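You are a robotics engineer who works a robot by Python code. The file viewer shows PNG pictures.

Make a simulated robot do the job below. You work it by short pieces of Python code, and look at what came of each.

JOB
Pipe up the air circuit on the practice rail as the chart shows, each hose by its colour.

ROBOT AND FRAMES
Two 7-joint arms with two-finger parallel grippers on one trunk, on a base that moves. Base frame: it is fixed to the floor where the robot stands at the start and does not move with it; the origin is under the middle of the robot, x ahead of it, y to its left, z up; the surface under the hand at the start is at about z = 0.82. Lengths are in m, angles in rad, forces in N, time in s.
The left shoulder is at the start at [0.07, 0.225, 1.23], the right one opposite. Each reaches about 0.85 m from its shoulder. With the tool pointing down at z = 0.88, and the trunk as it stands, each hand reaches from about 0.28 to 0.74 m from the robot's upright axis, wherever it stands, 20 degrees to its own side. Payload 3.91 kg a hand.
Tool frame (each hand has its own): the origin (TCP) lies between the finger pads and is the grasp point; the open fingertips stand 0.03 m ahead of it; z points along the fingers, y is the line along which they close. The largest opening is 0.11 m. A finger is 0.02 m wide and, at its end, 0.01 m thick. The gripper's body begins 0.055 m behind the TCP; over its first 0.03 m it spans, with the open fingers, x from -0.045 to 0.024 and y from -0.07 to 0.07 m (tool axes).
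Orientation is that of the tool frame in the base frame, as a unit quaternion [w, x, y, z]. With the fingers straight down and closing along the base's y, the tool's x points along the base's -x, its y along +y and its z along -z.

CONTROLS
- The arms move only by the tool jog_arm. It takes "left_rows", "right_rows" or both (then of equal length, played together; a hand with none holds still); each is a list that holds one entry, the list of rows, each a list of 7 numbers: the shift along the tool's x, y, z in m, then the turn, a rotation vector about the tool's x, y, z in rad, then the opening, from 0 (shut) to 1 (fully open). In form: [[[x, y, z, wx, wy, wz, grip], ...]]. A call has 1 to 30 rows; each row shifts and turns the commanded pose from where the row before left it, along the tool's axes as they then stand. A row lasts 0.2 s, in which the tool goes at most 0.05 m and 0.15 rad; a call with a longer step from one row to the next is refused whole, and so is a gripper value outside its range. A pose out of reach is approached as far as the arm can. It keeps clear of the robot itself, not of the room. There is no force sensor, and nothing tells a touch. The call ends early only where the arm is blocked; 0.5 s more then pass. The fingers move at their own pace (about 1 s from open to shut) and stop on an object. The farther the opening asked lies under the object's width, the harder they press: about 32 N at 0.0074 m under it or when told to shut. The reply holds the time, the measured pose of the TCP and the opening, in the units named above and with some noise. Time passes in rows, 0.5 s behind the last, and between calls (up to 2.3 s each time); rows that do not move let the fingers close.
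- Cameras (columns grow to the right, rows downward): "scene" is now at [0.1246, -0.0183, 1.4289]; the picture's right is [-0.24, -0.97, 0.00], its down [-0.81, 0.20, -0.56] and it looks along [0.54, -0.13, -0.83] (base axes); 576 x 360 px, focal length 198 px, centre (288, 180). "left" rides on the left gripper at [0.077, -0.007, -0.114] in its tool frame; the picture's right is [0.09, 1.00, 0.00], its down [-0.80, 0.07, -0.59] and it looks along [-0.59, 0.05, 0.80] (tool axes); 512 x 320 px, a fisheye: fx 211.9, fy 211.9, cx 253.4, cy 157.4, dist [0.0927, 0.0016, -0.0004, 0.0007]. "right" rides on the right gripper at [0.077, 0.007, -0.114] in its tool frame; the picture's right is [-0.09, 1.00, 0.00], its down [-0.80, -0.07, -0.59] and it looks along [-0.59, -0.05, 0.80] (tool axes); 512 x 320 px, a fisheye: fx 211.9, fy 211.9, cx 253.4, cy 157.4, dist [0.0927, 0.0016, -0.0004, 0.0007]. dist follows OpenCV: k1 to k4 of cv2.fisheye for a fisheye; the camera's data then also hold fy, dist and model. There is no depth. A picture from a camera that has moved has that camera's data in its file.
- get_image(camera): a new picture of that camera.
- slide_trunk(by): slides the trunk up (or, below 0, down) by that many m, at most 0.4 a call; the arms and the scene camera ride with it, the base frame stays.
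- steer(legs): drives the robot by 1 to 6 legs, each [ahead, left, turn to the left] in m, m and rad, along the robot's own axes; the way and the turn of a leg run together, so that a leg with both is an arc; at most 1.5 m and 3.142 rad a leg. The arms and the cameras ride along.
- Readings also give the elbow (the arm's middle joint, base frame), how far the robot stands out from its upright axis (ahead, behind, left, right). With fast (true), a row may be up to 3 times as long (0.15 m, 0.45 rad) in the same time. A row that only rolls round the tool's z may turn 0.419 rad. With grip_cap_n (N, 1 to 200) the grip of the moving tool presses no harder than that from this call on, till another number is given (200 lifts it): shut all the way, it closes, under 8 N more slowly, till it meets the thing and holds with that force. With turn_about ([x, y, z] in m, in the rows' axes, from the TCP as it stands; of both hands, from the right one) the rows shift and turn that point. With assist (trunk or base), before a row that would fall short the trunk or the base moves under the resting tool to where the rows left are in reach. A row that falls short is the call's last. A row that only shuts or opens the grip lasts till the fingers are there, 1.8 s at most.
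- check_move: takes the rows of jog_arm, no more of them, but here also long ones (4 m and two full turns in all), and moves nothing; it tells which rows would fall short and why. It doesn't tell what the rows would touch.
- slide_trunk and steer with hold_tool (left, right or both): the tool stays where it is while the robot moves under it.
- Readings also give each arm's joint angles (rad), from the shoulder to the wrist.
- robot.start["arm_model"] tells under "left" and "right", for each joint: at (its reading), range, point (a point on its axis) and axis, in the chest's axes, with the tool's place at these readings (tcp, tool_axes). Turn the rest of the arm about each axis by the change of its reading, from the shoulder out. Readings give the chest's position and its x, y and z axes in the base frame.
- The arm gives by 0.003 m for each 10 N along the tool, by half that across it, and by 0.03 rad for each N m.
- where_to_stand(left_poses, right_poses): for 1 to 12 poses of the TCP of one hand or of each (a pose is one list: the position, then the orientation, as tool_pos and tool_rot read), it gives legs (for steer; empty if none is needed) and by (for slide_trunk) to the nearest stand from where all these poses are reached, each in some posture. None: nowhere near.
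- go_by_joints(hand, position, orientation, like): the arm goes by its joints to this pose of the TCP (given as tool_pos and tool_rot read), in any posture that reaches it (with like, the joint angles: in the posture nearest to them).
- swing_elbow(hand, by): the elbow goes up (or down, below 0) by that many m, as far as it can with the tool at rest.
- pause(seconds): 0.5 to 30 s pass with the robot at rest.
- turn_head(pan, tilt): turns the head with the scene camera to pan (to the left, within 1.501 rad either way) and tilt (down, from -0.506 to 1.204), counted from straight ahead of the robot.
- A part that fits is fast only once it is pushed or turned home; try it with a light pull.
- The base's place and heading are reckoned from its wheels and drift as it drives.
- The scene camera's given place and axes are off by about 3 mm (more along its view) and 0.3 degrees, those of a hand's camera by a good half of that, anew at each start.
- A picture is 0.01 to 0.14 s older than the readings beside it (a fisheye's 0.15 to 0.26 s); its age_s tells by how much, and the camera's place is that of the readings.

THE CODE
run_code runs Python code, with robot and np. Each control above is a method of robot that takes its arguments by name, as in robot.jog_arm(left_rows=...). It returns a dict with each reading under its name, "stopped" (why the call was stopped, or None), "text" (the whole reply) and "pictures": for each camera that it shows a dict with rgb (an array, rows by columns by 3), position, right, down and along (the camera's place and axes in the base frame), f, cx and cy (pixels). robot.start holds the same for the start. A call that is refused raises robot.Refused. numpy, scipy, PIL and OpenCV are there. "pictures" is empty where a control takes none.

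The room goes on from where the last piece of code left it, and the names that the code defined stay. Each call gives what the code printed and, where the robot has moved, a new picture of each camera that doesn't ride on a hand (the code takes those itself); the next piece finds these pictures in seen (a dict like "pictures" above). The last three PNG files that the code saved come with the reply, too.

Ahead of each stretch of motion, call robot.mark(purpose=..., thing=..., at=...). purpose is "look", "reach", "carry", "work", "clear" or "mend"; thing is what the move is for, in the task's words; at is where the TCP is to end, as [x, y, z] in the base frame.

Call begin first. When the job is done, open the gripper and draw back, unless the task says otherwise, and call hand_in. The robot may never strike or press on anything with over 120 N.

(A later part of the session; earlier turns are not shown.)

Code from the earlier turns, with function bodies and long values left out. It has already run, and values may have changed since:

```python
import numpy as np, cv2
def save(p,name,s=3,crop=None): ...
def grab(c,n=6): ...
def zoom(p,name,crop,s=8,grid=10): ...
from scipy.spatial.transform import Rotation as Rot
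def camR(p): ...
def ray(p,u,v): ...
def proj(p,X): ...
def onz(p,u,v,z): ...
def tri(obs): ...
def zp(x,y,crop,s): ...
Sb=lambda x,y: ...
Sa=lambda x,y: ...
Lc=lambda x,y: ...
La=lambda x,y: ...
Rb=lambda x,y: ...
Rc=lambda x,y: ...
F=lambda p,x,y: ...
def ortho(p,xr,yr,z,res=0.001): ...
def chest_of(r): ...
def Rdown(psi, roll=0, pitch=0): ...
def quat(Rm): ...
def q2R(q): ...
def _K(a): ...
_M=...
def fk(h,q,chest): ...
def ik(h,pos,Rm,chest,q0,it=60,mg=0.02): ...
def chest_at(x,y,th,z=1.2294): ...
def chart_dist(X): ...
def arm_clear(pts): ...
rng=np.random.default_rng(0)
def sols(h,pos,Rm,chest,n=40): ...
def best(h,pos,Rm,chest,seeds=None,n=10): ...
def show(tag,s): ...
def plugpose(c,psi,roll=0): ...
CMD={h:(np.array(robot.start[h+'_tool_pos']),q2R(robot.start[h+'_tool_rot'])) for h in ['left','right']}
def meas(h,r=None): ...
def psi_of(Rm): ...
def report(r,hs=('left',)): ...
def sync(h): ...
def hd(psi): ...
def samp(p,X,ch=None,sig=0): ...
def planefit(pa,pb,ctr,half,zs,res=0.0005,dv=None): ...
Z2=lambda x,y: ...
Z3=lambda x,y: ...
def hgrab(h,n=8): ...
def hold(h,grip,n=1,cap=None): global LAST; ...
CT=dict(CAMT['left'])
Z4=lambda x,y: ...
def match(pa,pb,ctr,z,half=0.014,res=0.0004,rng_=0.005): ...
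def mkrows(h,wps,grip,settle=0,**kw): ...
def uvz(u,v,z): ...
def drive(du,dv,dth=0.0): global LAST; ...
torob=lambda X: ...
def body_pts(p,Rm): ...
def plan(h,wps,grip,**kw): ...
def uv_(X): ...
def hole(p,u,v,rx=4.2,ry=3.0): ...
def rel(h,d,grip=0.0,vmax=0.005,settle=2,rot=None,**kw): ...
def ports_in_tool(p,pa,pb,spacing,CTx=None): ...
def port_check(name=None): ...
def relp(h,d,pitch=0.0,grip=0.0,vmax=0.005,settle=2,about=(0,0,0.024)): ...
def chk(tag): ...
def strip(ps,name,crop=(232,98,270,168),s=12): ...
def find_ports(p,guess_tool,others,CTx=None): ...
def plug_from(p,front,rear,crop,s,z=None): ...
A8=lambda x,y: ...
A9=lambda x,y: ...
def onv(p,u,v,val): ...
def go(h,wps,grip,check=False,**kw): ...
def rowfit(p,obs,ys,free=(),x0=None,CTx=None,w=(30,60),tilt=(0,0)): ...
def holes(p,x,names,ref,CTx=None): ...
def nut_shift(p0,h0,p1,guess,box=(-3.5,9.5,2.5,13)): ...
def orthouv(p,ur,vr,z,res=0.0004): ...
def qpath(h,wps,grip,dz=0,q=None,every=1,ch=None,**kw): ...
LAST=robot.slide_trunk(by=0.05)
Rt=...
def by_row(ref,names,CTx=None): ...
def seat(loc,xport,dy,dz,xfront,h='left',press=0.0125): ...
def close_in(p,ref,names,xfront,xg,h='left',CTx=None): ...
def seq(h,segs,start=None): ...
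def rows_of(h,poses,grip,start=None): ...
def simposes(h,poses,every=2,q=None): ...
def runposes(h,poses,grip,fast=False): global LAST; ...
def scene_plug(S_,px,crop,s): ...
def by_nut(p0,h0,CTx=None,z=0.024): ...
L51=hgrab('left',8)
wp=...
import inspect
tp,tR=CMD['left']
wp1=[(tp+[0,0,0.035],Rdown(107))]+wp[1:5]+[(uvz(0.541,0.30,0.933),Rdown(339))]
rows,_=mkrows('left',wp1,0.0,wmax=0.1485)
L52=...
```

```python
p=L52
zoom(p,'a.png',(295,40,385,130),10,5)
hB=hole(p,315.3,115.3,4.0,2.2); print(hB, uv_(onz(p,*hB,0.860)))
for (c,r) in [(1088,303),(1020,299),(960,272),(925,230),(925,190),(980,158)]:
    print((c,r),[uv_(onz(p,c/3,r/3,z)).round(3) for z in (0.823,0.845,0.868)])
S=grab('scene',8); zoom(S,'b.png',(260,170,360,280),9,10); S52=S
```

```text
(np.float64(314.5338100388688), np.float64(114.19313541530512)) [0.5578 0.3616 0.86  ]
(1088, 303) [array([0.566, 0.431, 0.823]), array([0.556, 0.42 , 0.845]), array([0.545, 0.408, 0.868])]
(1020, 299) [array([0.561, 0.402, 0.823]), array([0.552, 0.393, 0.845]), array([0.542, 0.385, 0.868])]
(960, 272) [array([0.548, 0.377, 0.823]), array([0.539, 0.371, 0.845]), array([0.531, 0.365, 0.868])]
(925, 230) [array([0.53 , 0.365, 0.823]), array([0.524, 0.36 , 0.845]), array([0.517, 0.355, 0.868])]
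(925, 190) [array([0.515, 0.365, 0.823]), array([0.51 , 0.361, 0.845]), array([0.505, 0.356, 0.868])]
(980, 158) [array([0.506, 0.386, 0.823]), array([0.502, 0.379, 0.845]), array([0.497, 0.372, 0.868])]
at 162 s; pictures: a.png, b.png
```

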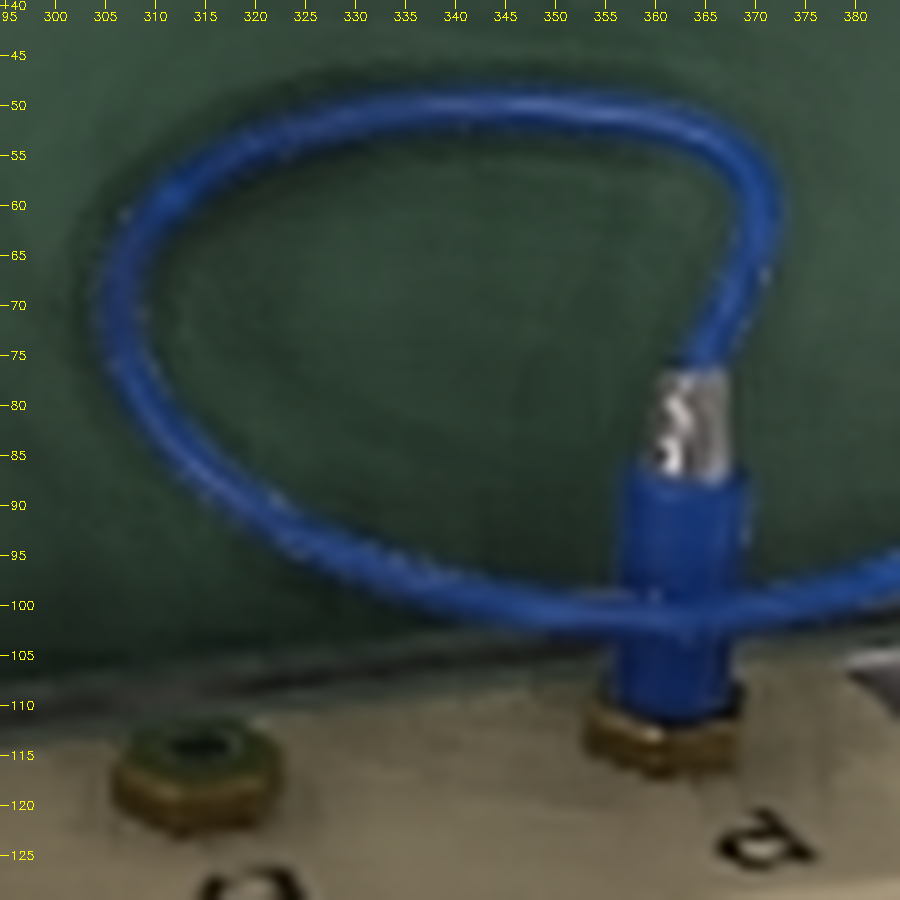

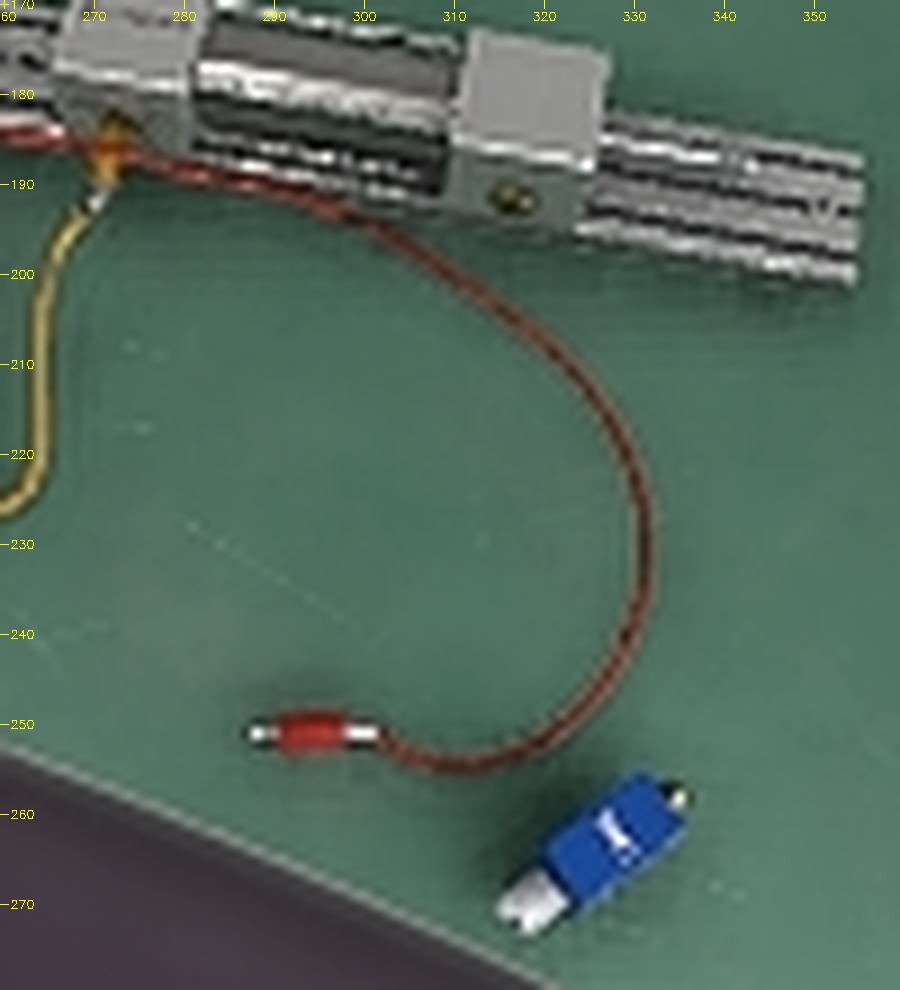

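```python
wp2=[(uvz(0.529,0.352,0.912),Rdown(-9.5)),(uvz(0.5235,0.3635,0.8838),Rdown(-6.2))]
plan('left',wp2,0.0,vmax=0.03,settle=2)
robot.mark(purpose='carry',thing='red hose plug to valve B',at=[float(x) for x in uvz(0.5235,0.3635,0.8838)])
go('left',wp2,0.0,vmax=0.03,settle=2)
p=hgrab('left',12); L53=p; save(p,'a.png'); zoom(p,'b.png',(228,135,272,185),20,5)
```

```text
6 rows: every row is in reach
  min arm-axis clr 0.113, hand clr 0.026 end q [ 1.78  1.66 -2.19  1.59 -1.15 -0.03  1.74] elbow [0.31 0.36 1.27]
t 163.0 stopped None base [0.073, -0.1208, -0.341] chest z 1.2793
left pos [0.5607 0.3007 0.8861] uv [0.5212 0.365 ] psi -6.2 z [-0.002 -0.004 -1.   ] gap 0.0112 q [1.747, 1.677, -2.155, 1.599, -1.159, -0.03, 1.728] elbow [0.3031, 0.3567, 1.2655] chart clr 0.113
   err mm [-2.2  1.7  2.3] deg [-0.22  0.13  0.01]
at 163 s; pictures: scene, a.png, b.png
```

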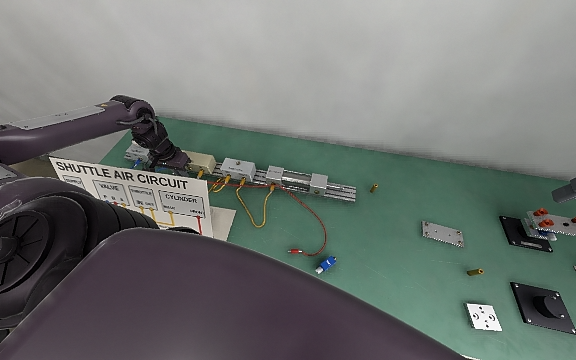

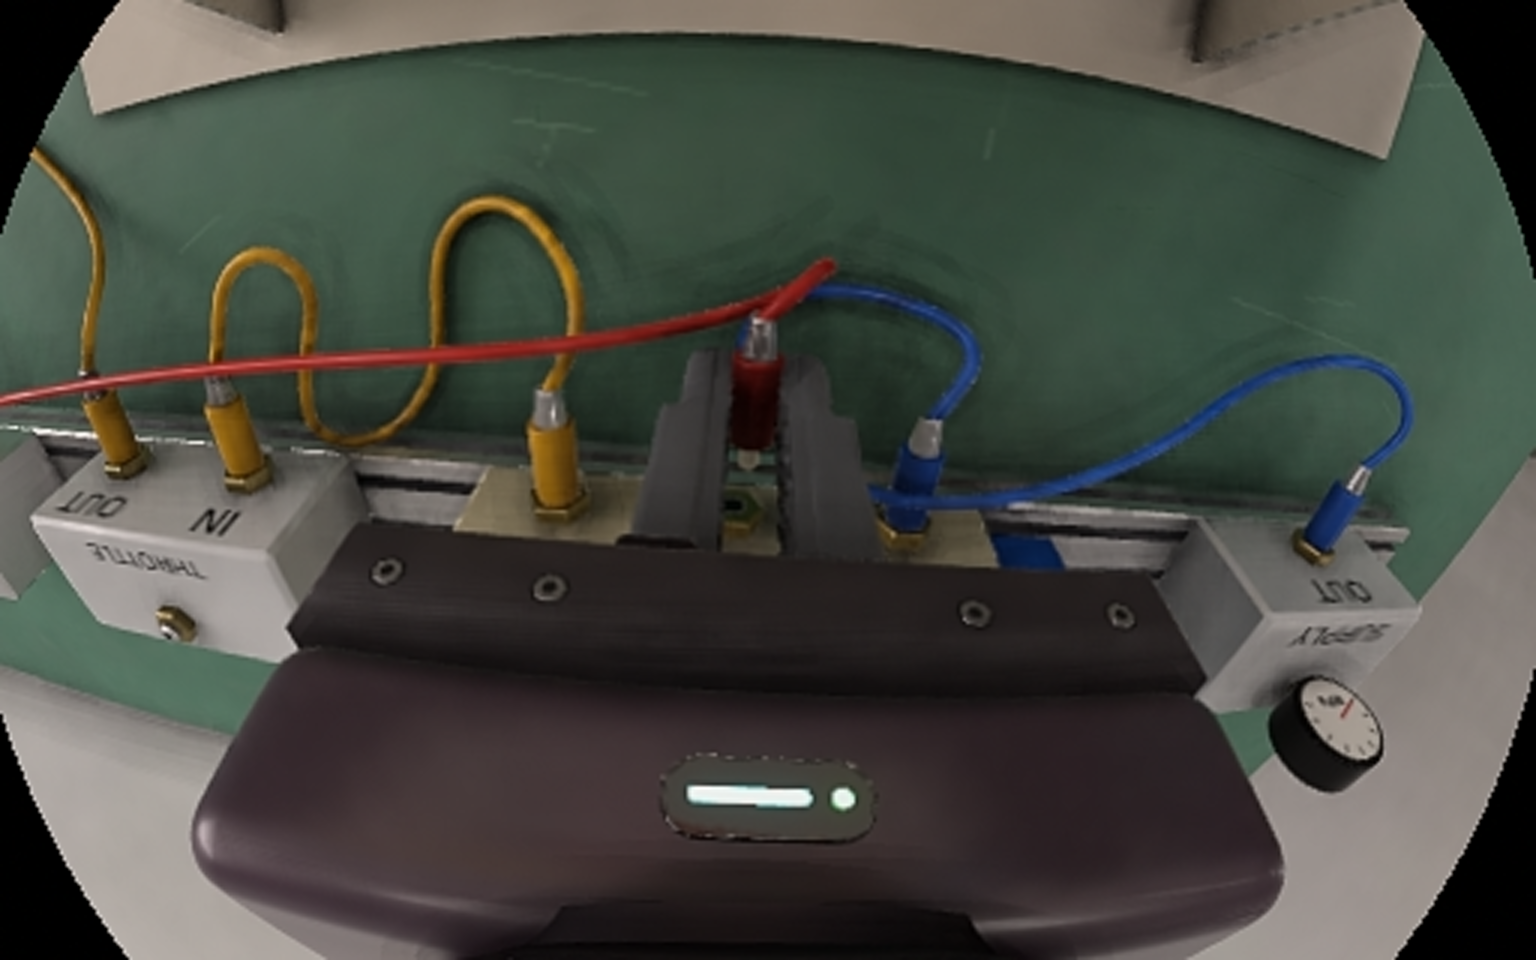

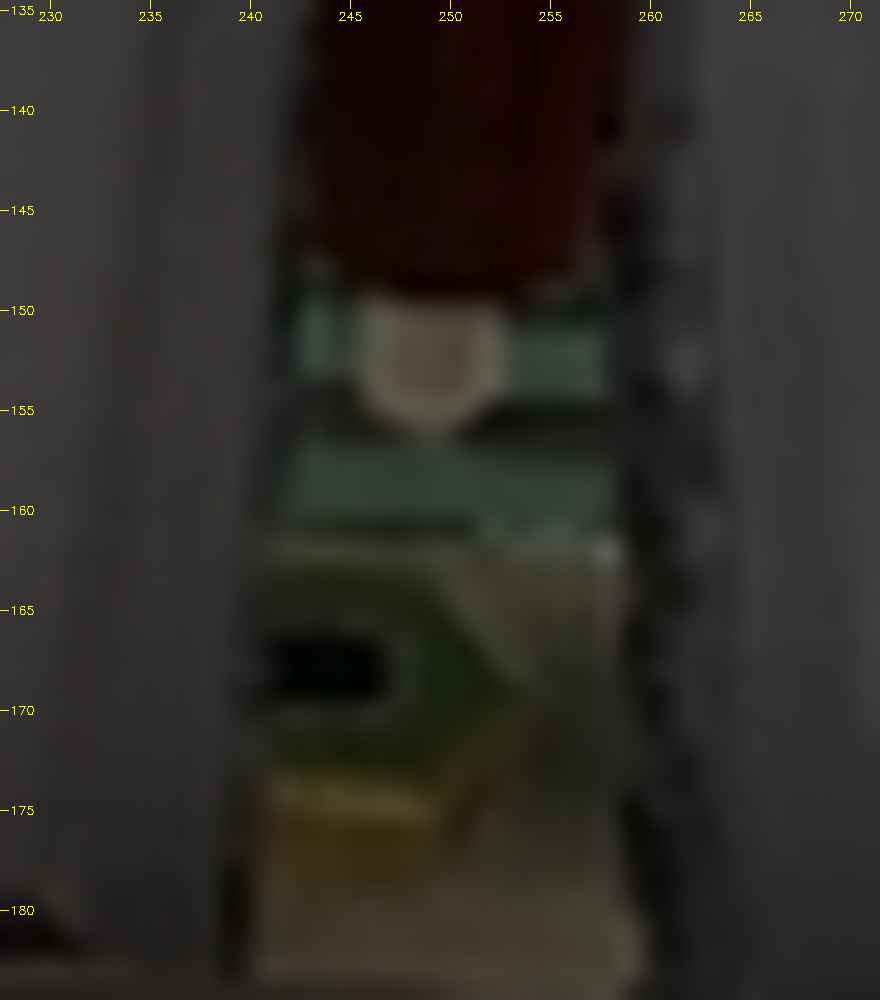

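```python
r=robot.get_image(camera='left'); print([k for k in r.keys()]); print(r['text'][:600])
p=L53
print('cam pos',p['position'], 'from tp', p['tp']+p['tR']@CT['position'])
hB=hole(p,243.7,168,3.6,3.0); print(hB)
for z in (0.022,0.024,0.026,0.028): print(z,onz(CT,*hB,z))
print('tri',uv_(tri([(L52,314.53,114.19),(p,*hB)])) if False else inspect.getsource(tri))
print('xfront',onz(CT,250,149.3,0.018), 'tip', onz(CT,249.2,155.6,0.0215))
zoom(p,'a.png',(165,125,325,190),9,5)
```

```text
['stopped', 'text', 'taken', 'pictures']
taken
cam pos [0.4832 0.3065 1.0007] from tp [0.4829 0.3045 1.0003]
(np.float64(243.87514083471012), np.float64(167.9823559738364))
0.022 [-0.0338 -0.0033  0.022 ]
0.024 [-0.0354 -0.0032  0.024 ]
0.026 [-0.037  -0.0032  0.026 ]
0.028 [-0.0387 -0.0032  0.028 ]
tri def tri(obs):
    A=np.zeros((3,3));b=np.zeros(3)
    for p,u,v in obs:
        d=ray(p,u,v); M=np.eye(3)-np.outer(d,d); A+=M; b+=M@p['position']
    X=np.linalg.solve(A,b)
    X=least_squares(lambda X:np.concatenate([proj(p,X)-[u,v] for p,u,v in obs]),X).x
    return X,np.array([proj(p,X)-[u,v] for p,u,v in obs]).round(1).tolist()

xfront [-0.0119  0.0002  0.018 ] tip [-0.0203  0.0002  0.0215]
at 163 s; pictures: a.png
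```

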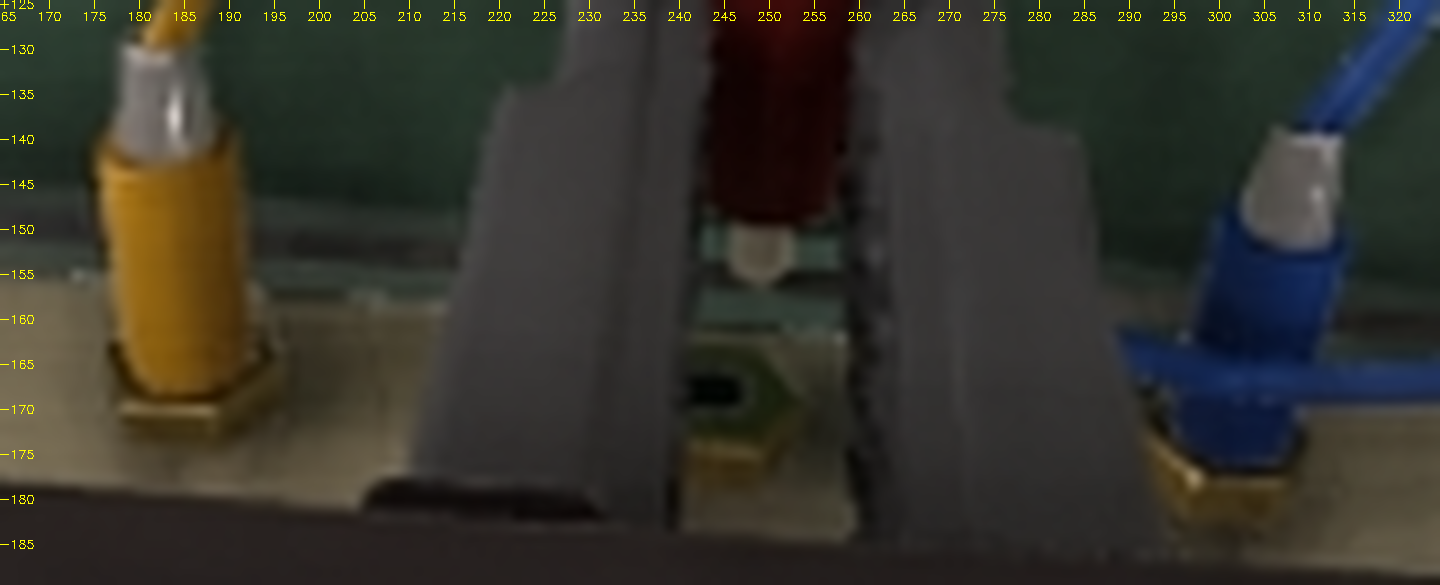

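```python
def two(pa,pb,d,CTx=CT):
    from scipy.optimize import brentq
    z=brentq(lambda z:np.linalg.norm(onz(CTx,*pa,z)-onz(CTx,*pb,z))-d,-0.02,0.08)
    return onz(CTx,*pa,z),onz(CTx,*pb,z)
a,b=two((185.0,168.3),(301.6,176.4),0.100); print(a,b,(a+b)/2)
print(tri([(L52,314.53,114.19),(p,*hB)]), uv_(tri([(L52,314.53,114.19),(p,*hB)])[0]))
for i in range(3):
    q=grab('left',1); print(q['position'])
print(uv_(onz(p,*hB,0.860)))
```

```text
[-0.0381 -0.0532  0.0212] [-0.0383  0.0468  0.0212] [-0.0382 -0.0032  0.0212]
(array([0.6002, 0.2948, 0.8556]), [[1.1, 0.8], [-0.8, -0.9]]) [0.5611 0.3638 0.8556]
[0.484  0.3045 1.0007]
[0.484  0.3045 1.0007]
[0.484  0.3045 1.0007]
[0.5585 0.3645 0.86  ]
at 163 s; pictures: none, as the robot has not moved
```

```python
xfront=-0.0119
robot.mark(purpose='work',thing='red hose plug into valve B',at=[float(x) for x in uvz(0.549,0.362,0.883)])
rel('left',[-0.0126,-0.0034,0.003],vmax=0.005)
p=hgrab('left',12); L54=p
zoom(p,'a.png',(165,120,325,185),9,5); zoom(p,'b.png',(228,135,272,180),22,5)
print(proj(CT,[-0.0254,0.0002,0.024]))
```

```text
t 164.1 stopped None base [0.073, -0.1207, -0.341] chest z 1.2793
left pos [0.5735 0.2954 0.8821] uv [0.5345 0.3612] psi -6.3 z [-0.002 -0.004 -1.   ] gap 0.0112 q [1.731, 1.62, -2.168, 1.562, -1.133, -0.003, 1.751] elbow [0.3169, 0.353, 1.2686] chart clr 0.117
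   err mm [-1.5  1.2  1.3] deg [-0.22  0.13 -0.11]
[248.8147 158.7999]
at 164 s; pictures: scene, a.png, b.png
```

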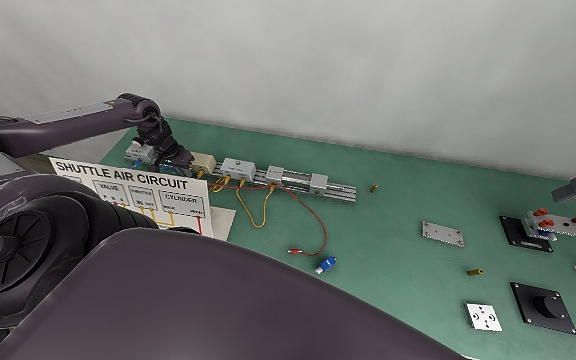

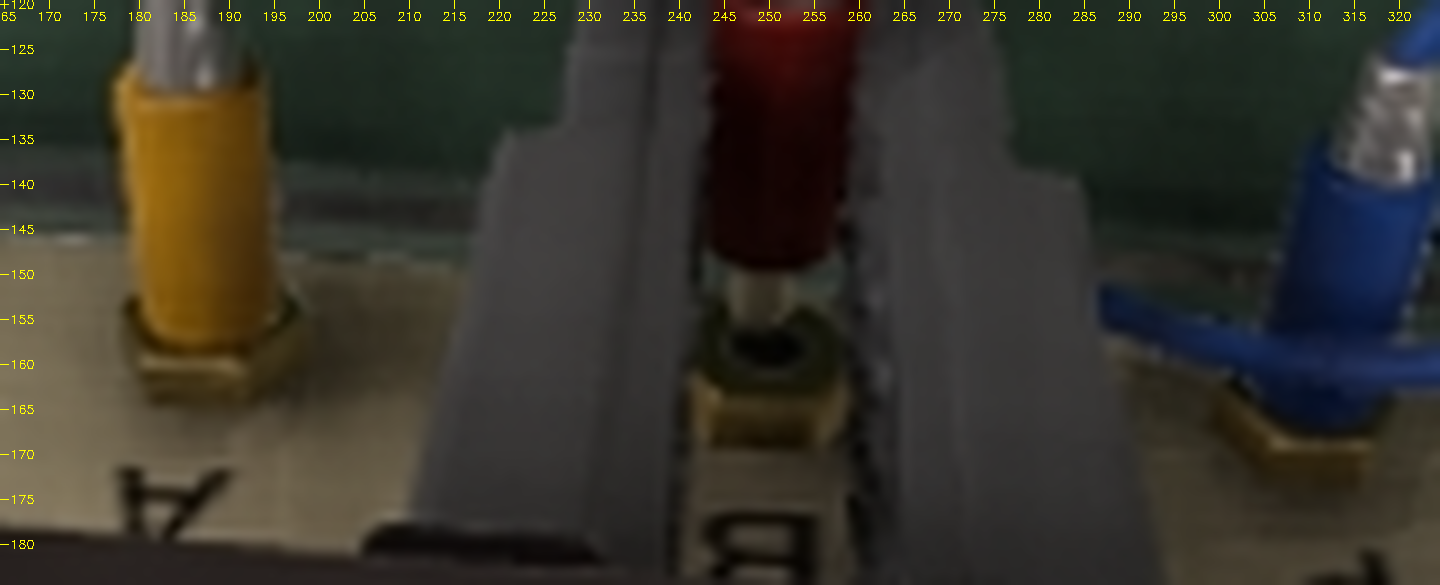

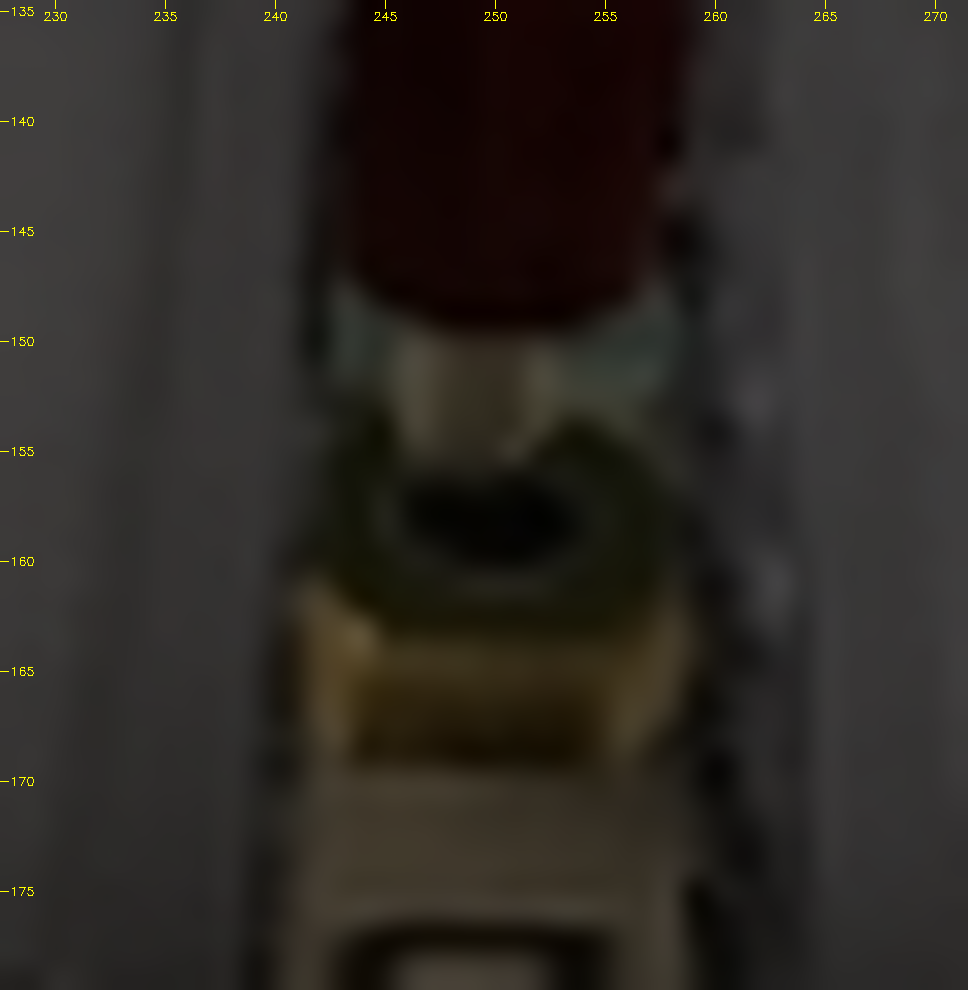

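```python
p=L54
hB=hole(p,249.8,158.1,4.4,2.6); print(hB,onz(CT,*hB,0.024))
a,b=two((187.0,158.6),(310.8,167.6),0.100); print(a,b,(a+b)/2)
zc=(a+b)[2]/2+0.006; print(onz(CT,*hB,zc))
```

```text
(np.float64(250.0550251540732), np.float64(158.2433850967703)) [-0.0247  0.0012  0.024 ]
[-0.0247 -0.0491  0.0175] [-0.0251  0.0509  0.0175] [-0.0249  0.0009  0.0175]
[-0.0244  0.0011  0.0235]
at 164 s; pictures: none, as the robot has not moved
```

```python
ok,pics=seat(by_nut(L54,hB),-0.0245,0.0008,-0.0003,xfront)
print(ok)
```

```text
t 165.2 stopped None base [0.0729, -0.1207, -0.339] chest z 1.2806
left pos [0.5812 0.2955 0.8845] uv [0.5421 0.3622] psi -6.3 z [-0.01   0.001 -1.   ] gap 0.0112 q [1.724, 1.581, -2.168, 1.522, -1.136, 0.023, 1.751] elbow [0.3288, 0.3457, 1.2691] chart clr 0.123
   err mm [-4.4  1.6  3.4] deg [ 0.03  0.57 -0.11]
    nut [249.6 151.7] 0.88 [-0.0183  0.0003  0.024 ]
ENTER depth 3.1 mm
t 166.3 stopped None base [0.0727, -0.1208, -0.339] chest z 1.28
left pos [0.5856 0.2943 0.884 ] uv [0.5466 0.3616] psi -6.3 z [-0.01  -0.001 -1.   ] gap 0.0112 q [1.71, 1.55, -2.168, 1.491, -1.126, 0.044, 1.752] elbow [0.3342, 0.3432, 1.2727] chart clr 0.124
   err mm [-14.    1.9   2.9] deg [ 0.05  1.77 -0.11]
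    nut [250.2 145.6] 0.79 [-0.0125  0.0003  0.024 ]
PRESS gap 0.6 mm
t 167.0 stopped None base [0.0735, -0.1207, -0.341] chest z 1.2799
left pos [0.5854 0.2943 0.8838] uv [0.5464 0.3615] psi -6.3 z [-0.    -0.006 -1.   ] gap 0.0112 q [1.712, 1.585, -2.152, 1.524, -1.129, 0.021, 1.749] elbow [0.3287, 0.3481, 1.2705] chart clr 0.122
   err mm [-0.2  0.4  3. ] deg [-0.34  0.02 -0.11]
    nut [250.1 145.8] 0.82 [-0.0127  0.0002  0.024 ]
PULL gap 0.8 mm
True
at 167 s; pictures: scene, a.png
```

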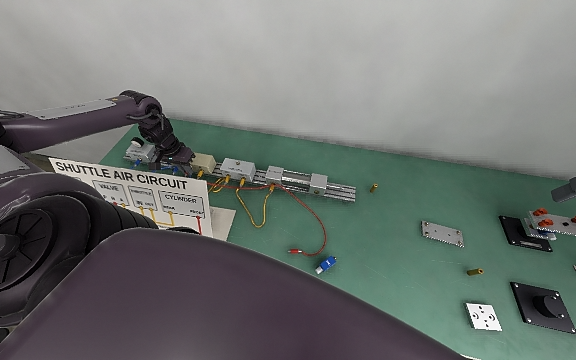

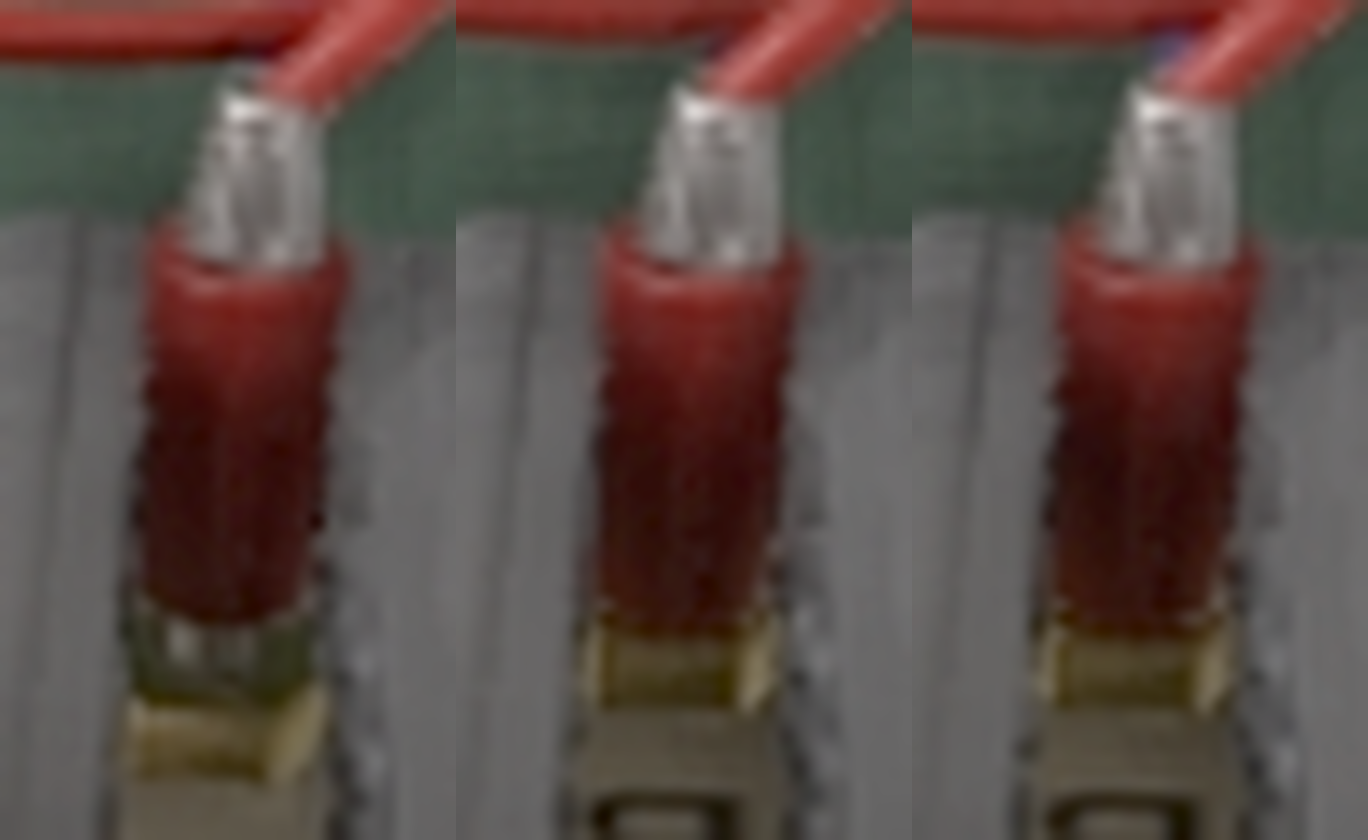

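```python
S=grab('scene',12); S55=S
crop=(275,230,345,285); zoom(S,'a.png',crop,14,5)
wl=[(uvz(0.548,0.3615,0.922),Rdown(-6.2)),(uvz(0.565,0.33,0.975),Rdown(-6.2)),(uvz(0.58,0.28,1.03),Rdown(-6.2))]
qpath('left',wl,0.028)
```

```text
    [0.547 0.361 0.899] -6 [ 1.74  1.59 -2.13  1.53 -1.18  0.01  1.76] True 0.132 0.051
    [0.551 0.355 0.933] -6 [ 1.8   1.61 -2.06  1.57 -1.31 -0.01  1.77] True 0.152 0.047
    [0.561 0.337 0.963] -6 [ 1.84  1.59 -2.01  1.6  -1.41 -0.01  1.82] True 0.162 0.057
    [0.569 0.316 0.991] -6 [ 2.46  1.54 -2.57  1.64 -1.47  0.01  1.89] False 0.175 0.063
    [0.576 0.292 1.017] -6 [ 2.47  1.45 -2.57  1.67 -1.47  0.08  1.99] False 0.192 0.077
    [0.58 0.28 1.03] -6 [ 2.48  1.41 -2.57  1.69 -1.47  0.12  2.03] False 0.200 0.086
at 167 s; pictures: a.png
```

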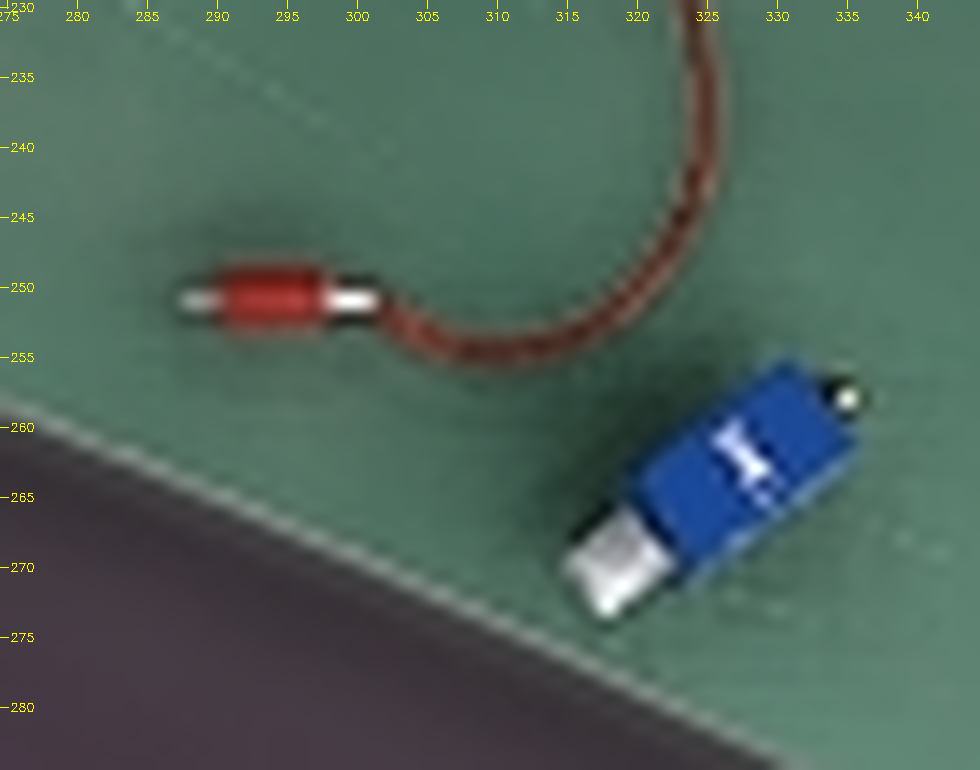

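```python
c_s,psi_s=scene_plug(S55,[(272,299),(182,300),(376,300)],crop,14); print(uv_(c_s),psi_s)
try:
    zoom(L51,'a.png',(285,105,325,170),14,5)
except Exception as e: print(e)
for wl in ([(uvz(0.548,0.3615,0.92),Rdown(-6.2)),(uvz(0.575,0.32,0.965),Rt(-6.2,-8)),(uvz(0.615,0.27,1.02),Rt(-6.2,-18))],
           [(uvz(0.548,0.3615,0.92),Rdown(-6.2)),(uvz(0.56,0.29,0.96),Rdown(-6.2)),(uvz(0.57,0.17,1.0),Rdown(-6.2))]):
    print(wl[-1][1][:,2]); qpath('left',wl,0.028)
```

```text
[ 0.356  -0.0906  0.826 ] 95.87813878703246
[ 0.3068 -0.0366 -0.9511]
    [0.547 0.361 0.9  ] -6 [ 1.74  1.59 -2.12  1.53 -1.19  0.01  1.76] True 0.133 0.051
    [0.555 0.35  0.932] -6 [ 1.8   1.63 -2.06  1.6  -1.28 -0.03  1.78] True 0.150 0.045
    [0.571 0.327 0.958] -6 [ 1.84  1.66 -2.01  1.7  -1.29 -0.08  1.84] True 0.155 0.050
    [0.588 0.304 0.983] -6 [ 1.88  1.66 -1.98  1.77 -1.29 -0.11  1.91] True 0.164 0.058
    [0.606 0.281 1.008] -6 [ 1.91  1.64 -1.94  1.83 -1.29 -0.14  1.98] True 0.176 0.070
    [0.615 0.27  1.02 ] -6 [ 1.92  1.63 -1.93  1.85 -1.29 -0.16  2.01] True 0.183 0.077
[ 0.  0. -1.]
    [0.547 0.361 0.899] -6 [ 1.74  1.59 -2.13  1.53 -1.18  0.01  1.76] True 0.132 0.051
    [0.55  0.349 0.927] -6 [ 1.79  1.61 -2.07  1.58 -1.29 -0.01  1.79] True 0.149 0.045
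    [0.555 0.319 0.944] -6 [ 1.81  1.58 -2.04  1.66 -1.34 -0.02  1.88] True 0.155 0.049
    [0.56  0.288 0.961] -6 [ 1.84  1.55 -2.02  1.73 -1.39 -0.02  1.98] True 0.159 0.053
    [0.563 0.254 0.972] -6 [ 1.85  1.5  -2.01  1.79 -1.41 -0.02  2.1 ] True 0.161 0.054
    [0.566 0.22  0.983] -6 [ 1.86  1.44 -1.99  1.84 -1.43 -0.    2.21] True 0.165 0.054
    [0.569 0.187 0.994] -6 [ 1.87  1.36 -1.98  1.88 -1.44  0.02  2.32] True 0.168 0.057
    [0.57 0.17 1.  ] -6 [ 1.87  1.32 -1.97  1.9  -1.45  0.03  2.37] True 0.171 0.059
at 167 s; pictures: a.png
```

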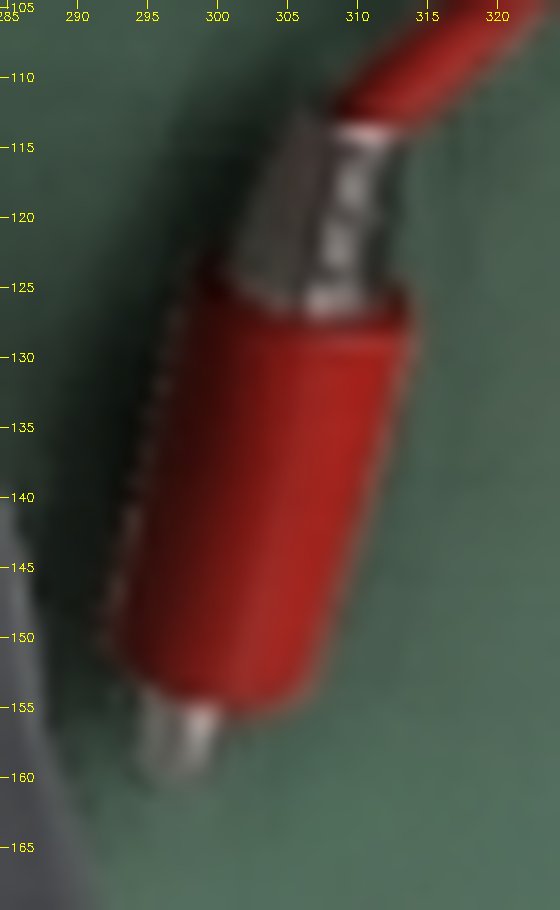

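```python
c_l,psi_l=plug_from(L51,(225,712),(340,325),(285,105,325,170),14); print(uv_(c_l),psi_l)
sync('right')
psi_b=97.0; cb=uvz(0.3565,-0.091,0.878)
wr=[(uvz(0.385,-0.22,1.02),Rdown(70)),(uvz(0.3565,-0.095,0.915),Rdown(psi_b)),(cb-0.0015*hd(psi_b),Rdown(psi_b))]
q=qpath('right',wr,0.03,every=2,wmax=0.14,vmax=0.045)
print(robot.check_move(right_rows=[mkrows('right',wr,0.03,wmax=0.14,vmax=0.045)[0]])['text'])
full=wr+[(uvz(0.3565,-0.091,0.8488),Rdown(psi_b)),(uvz(0.3565,-0.091,0.89),Rdown(psi_b)),(uvz(0.44,-0.115,0.92),Rdown(40)),(uvz(0.515,-0.1285,0.895),Rdown(-6.2)),(uvz(0.565,-0.1285,0.8835),Rdown(-6.2))]
qpath('right',full,0.03,every=3,wmax=0.14,vmax=0.045)
rows=[]; p0,R0=CMD['right']
for p1,R1 in full:
    rows.append([float(x) for x in np.r_[R0.T@(p1-p0),Rot.from_matrix(R0.T@R1).as_rotvec(),0.3]]); p0,R0=p1,R1
print(robot.check_move(right_rows=[rows])['text'])
```

```text
front [ 0.3571 -0.0816  0.832 ] len 0.0247 psi 97.8 in tool [-0.002   0.0404  0.0173]
[ 0.3602 -0.0936  0.826 ] 97.79542240732708
    [ 0.426 -0.522  1.224] -16 [-0.23  2.43  0.42  1.88 -1.32  0.8   2.21] True 0.606 0.614
    [ 0.419 -0.467  1.187] -0 [-0.27  2.41  0.5   2.07 -1.2   0.73  2.2 ] True 0.606 0.551
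    [ 0.411 -0.412  1.149] 16 [-0.36  2.44  0.6   2.2  -1.07  0.65  2.18] True 0.588 0.479
    [ 0.404 -0.356  1.112] 31 [-0.48  2.53  0.7   2.29 -0.94  0.56  2.15] True 0.524 0.416
    [ 0.396 -0.301  1.074] 47 [-0.81  2.57  1.    2.3  -1.07  0.39  2.04] True 0.460 0.364
    [ 0.388 -0.245  1.037] 63 [-1.15  2.57  1.26  2.3  -1.23  0.2   1.84] False 0.420 0.323
    [ 0.384 -0.217  1.017] 71 [-1.15  2.57  1.21  2.33 -1.14  0.16  1.73] False 0.414 0.303
    [ 0.377 -0.184  0.989] 78 [-1.15  2.57  1.13  2.36 -1.03  0.09  1.61] False 0.409 0.279
    [ 0.369 -0.15   0.961] 85 [-1.15  2.57  1.06  2.39 -0.93  0.04  1.48] False 0.407 0.245
    [ 0.362 -0.117  0.933] 92 [-1.15  2.57  1.    2.41 -0.83 -0.01  1.35] False 0.406 0.203
    [ 0.357 -0.094  0.9  ] 97 [-1.15  2.57  0.92  2.42 -0.74 -0.06  1.22] False 0.409 0.176
    [ 0.357 -0.092  0.878] 97 [-1.15  2.57  0.86  2.41 -0.69 -0.09  1.18] False 0.414 0.178
right hand would fall short: row 11, 12, 13, 14, 15, 16, 17 (row 11: joint 1, 2 at its end (1 is at the shoulder); short by 0.034 m and 0.14 rad; another posture of the arm reaches the last pose; with assist the robot looks for a place from which the rows are in reach)
    [ 0.426 -0.522  1.224] -16 [-0.23  2.43  0.42  1.88 -1.32  0.8   2.21] True 0.606 0.614
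    [ 0.415 -0.44   1.168] 8 [-0.31  2.41  0.55  2.14 -1.14  0.69  2.19] True 0.606 0.514
    [ 0.404 -0.357  1.112] 31 [-0.48  2.53  0.7   2.29 -0.94  0.56  2.15] True 0.525 0.417
    [ 0.392 -0.274  1.056] 55 [-1.13  2.57  1.28  2.27 -1.3   0.26  1.94] True 0.430 0.343
    [ 0.389 -0.246  1.038] 63 [-1.15  2.57  1.26  2.3  -1.23  0.2   1.84] False 0.421 0.323
    [ 0.385 -0.219  1.019] 70 [-1.15  2.57  1.21  2.33 -1.15  0.16  1.73] False 0.414 0.304
    [ 0.377 -0.185  0.991] 77 [-1.15  2.57  1.14  2.36 -1.04  0.1   1.62] False 0.409 0.280
    [ 0.37  -0.152  0.963] 85 [-1.15  2.57  1.07  2.39 -0.93  0.04  1.49] False 0.407 0.247
    [ 0.362 -0.119  0.935] 92 [-1.15  2.57  1.    2.41 -0.84 -0.01  1.35] False 0.406 0.205
    [ 0.357 -0.094  0.903] 97 [-1.15  2.57  0.93  2.42 -0.75 -0.06  1.23] False 0.408 0.176
    [ 0.357 -0.092  0.859] 97 [-1.15  2.57  0.81  2.41 -0.65 -0.11  1.15] False 0.418 0.180
    [ 0.356 -0.091  0.883] 97 [-1.15  2.57  0.87  2.41 -0.7  -0.08  1.19] False 0.412 0.176
    [ 0.366 -0.094  0.893] 90 [-1.15  2.57  0.9   2.4  -0.72 -0.06  1.31] False 0.410 0.185
    [ 0.378 -0.097  0.898] 83 [-1.15  2.57  0.91  2.38 -0.74 -0.05  1.44] False 0.409 0.190
    [ 0.389 -0.1    0.902] 75 [-1.15  2.57  0.92  2.36 -0.75 -0.03  1.57] False 0.409 0.182
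    [ 0.4   -0.104  0.906] 67 [-1.15  2.57  0.93  2.34 -0.75 -0.02  1.7 ] False 0.409 0.176
    [ 0.412 -0.107  0.91 ] 59 [-1.15  2.57  0.94  2.32 -0.76 -0.01  1.82] False 0.409 0.172
    [ 0.423 -0.11   0.914] 51 [-1.15  2.57  0.95  2.29 -0.77  0.01  1.95] False 0.409 0.169
    [ 0.435 -0.114  0.918] 43 [-1.15  2.57  0.96  2.27 -0.78  0.02  2.07] False 0.410 0.169
    [ 0.447 -0.116  0.918] 36 [-1.15  2.57  0.96  2.25 -0.78  0.03  2.19] False 0.412 0.173
    [ 0.46  -0.119  0.913] 28 [-1.15  2.57  0.95  2.23 -0.77  0.03  2.31] False 0.415 0.182
    [ 0.473 -0.121  0.909] 20 [-1.15  2.57  0.94  2.2  -0.76  0.04  2.42] False 0.419 0.194
    [ 0.485 -0.123  0.905] 12 [-1.15  2.57  0.93  2.18 -0.75  0.04  2.54] False 0.422 0.206
    [ 0.498 -0.125  0.901] 4 [-1.15  2.57  0.92  2.16 -0.73  0.05  2.65] False 0.426 0.209
    [ 0.511 -0.128  0.896] -4 [-1.15  2.57  0.91  2.14 -0.72  0.05  2.77] False 0.430 0.215
    [ 0.544 -0.128  0.888] -6 [-1.15  2.57  0.89  2.09 -0.7   0.06  2.78] False 0.439 0.232
    [ 0.565 -0.128  0.884] -6 [-1.15  2.57  0.88  2.05 -0.68  0.07  2.75] False 0.445 0.245
right hand would fall short: row 1, 2, 3, 4, 5, 6, 7, 8 (row 1: joint 1, 2 at its end (1 is at the shoulder); short by 0.065 m and 0.262 rad; another posture of the arm reaches the last pose; with assist the robot looks for a place from which the rows are in reach)
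at 167 s; pictures: scene
```

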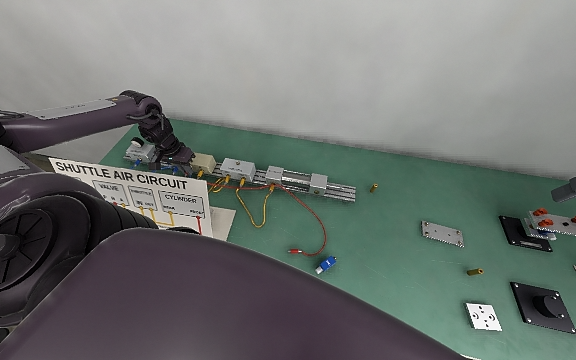

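```python
print(_M['right']['rg'].round(2).tolist()); print(_M['left']['rg'].round(2).tolist())
ch=chest_of(LAST)
def sols(h,pos,Rm,n=60):
    rg=_M[h]['rg']; out=[]
    for i in range(n):
        q0=rng.uniform(rg[:,0],rg[:,1]); q,ok=ik(h,np.array(pos),Rm,ch,q0,60)
        if ok:
            pts=fk(h,q,ch)[0]; out.append((q,pts,np.minimum(q-rg[:,0],rg[:,1]-q).min()))
    return sorted(out,key=lambda s:-s[2])
for nm,pos,ps in (('r_b',uvz(0.358,-0.092,0.849),97),('FRONT',uvz(0.55,-0.1285,0.8835),-6.2)):
    print(nm)
    for q,pts,m in sols('right',pos,Rdown(ps))[:12]: print('  ',q.round(2),'elbow',pts[3].round(2),'margin %.2f'%m)
```

```text
[[-1.15, 2.97], [-0.4, 2.57], [-2.57, 2.57], [0.03, 2.51], [-1.47, 1.47], [-2.01, 2.01], [-3.0, 3.0]]
[[-1.15, 2.97], [-0.4, 2.57], [-2.57, 2.57], [0.03, 2.51], [-1.47, 1.47], [-2.01, 2.01], [-3.0, 3.0]]
r_b
   [ 1.45 -0.15 -2.06  1.75 -1.12 -0.19  1.42] elbow [ 0.35 -0.39  1.24] margin 0.25
   [-0.03  0.05 -1.    1.85 -0.   -1.79 -1.04] elbow [ 0.06 -0.35  0.98] margin 0.22
   [-0.07  0.01 -0.92  1.84 -0.23 -1.79 -0.9 ] elbow [ 0.05 -0.34  0.98] margin 0.21
   [-0.08  0.01 -0.92  1.84 -0.24 -1.8  -0.89] elbow [ 0.05 -0.34  0.98] margin 0.21
   [-0.09 -0.   -0.89  1.84 -0.32 -1.8  -0.84] elbow [ 0.05 -0.33  0.98] margin 0.21
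   [ 0.05  0.08 -1.12  1.84  0.35 -1.8  -1.26] elbow [ 0.08 -0.37  0.98] margin 0.21
   [ 1.53 -0.2  -2.12  1.76 -1.04 -0.14  1.46] elbow [ 0.36 -0.38  1.26] margin 0.20
   [ 0.07  0.08 -1.16  1.83  0.46 -1.81 -1.33] elbow [ 0.09 -0.37  0.98] margin 0.20
   [-0.13 -0.06 -0.8   1.82 -0.59 -1.82 -0.68] elbow [ 0.05 -0.31  0.98] margin 0.19
   [ 1.3  -0.08 -1.93  1.72 -1.28 -0.31  1.33] elbow [ 0.34 -0.41  1.2 ] margin 0.19
   [-0.14 -0.08 -0.77  1.81 -0.66 -1.82 -0.63] elbow [ 0.05 -0.31  0.98] margin 0.18
   [ 1.6  -0.24 -2.18  1.77 -0.96 -0.09  1.51] elbow [ 0.36 -0.37  1.28] margin 0.16
FRONT
   [ 1.44 -0.12 -1.87  1.14 -1.26  0.    2.61] elbow [ 0.35 -0.4   1.24] margin 0.21
   [ 0.4  -0.24 -0.79  1.32  0.59 -1.8  -0.01] elbow [ 0.21 -0.32  1.02] margin 0.16
   [ 0.41 -0.24 -0.8   1.31  0.62 -1.81 -0.03] elbow [ 0.21 -0.32  1.02] margin 0.16
   [ 0.45 -0.24 -0.86  1.26  0.85 -1.82 -0.21] elbow [ 0.22 -0.32  1.03] margin 0.16
   [ 1.39 -0.11 -1.79  1.12 -1.31 -0.07  2.57] elbow [ 0.35 -0.4   1.22] margin 0.16
   [ 0.46 -0.25 -0.87  1.25  0.92 -1.83 -0.26] elbow [ 0.22 -0.32  1.03] margin 0.15
   [ 0.35 -0.25 -0.66  1.36  0.11 -1.79  0.35] elbow [ 0.19 -0.31  1.02] margin 0.15
   [ 1.38 -0.11 -1.77  1.11 -1.32 -0.09  2.56] elbow [ 0.35 -0.4   1.22] margin 0.14
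   [ 0.52 -0.27 -0.94  1.17  1.18 -1.87 -0.47] elbow [ 0.24 -0.32  1.04] margin 0.14
   [ 0.33 -0.27 -0.6   1.36 -0.08 -1.79  0.49] elbow [ 0.19 -0.3   1.02] margin 0.13
   [ 1.36 -0.1  -1.75  1.1  -1.34 -0.12  2.55] elbow [ 0.35 -0.4   1.22] margin 0.13
   [ 0.33 -0.29 -0.54  1.35 -0.31 -1.79  0.66] elbow [ 0.19 -0.3   1.02] margin 0.11
at 167 s; pictures: none, as the robot has not moved
```

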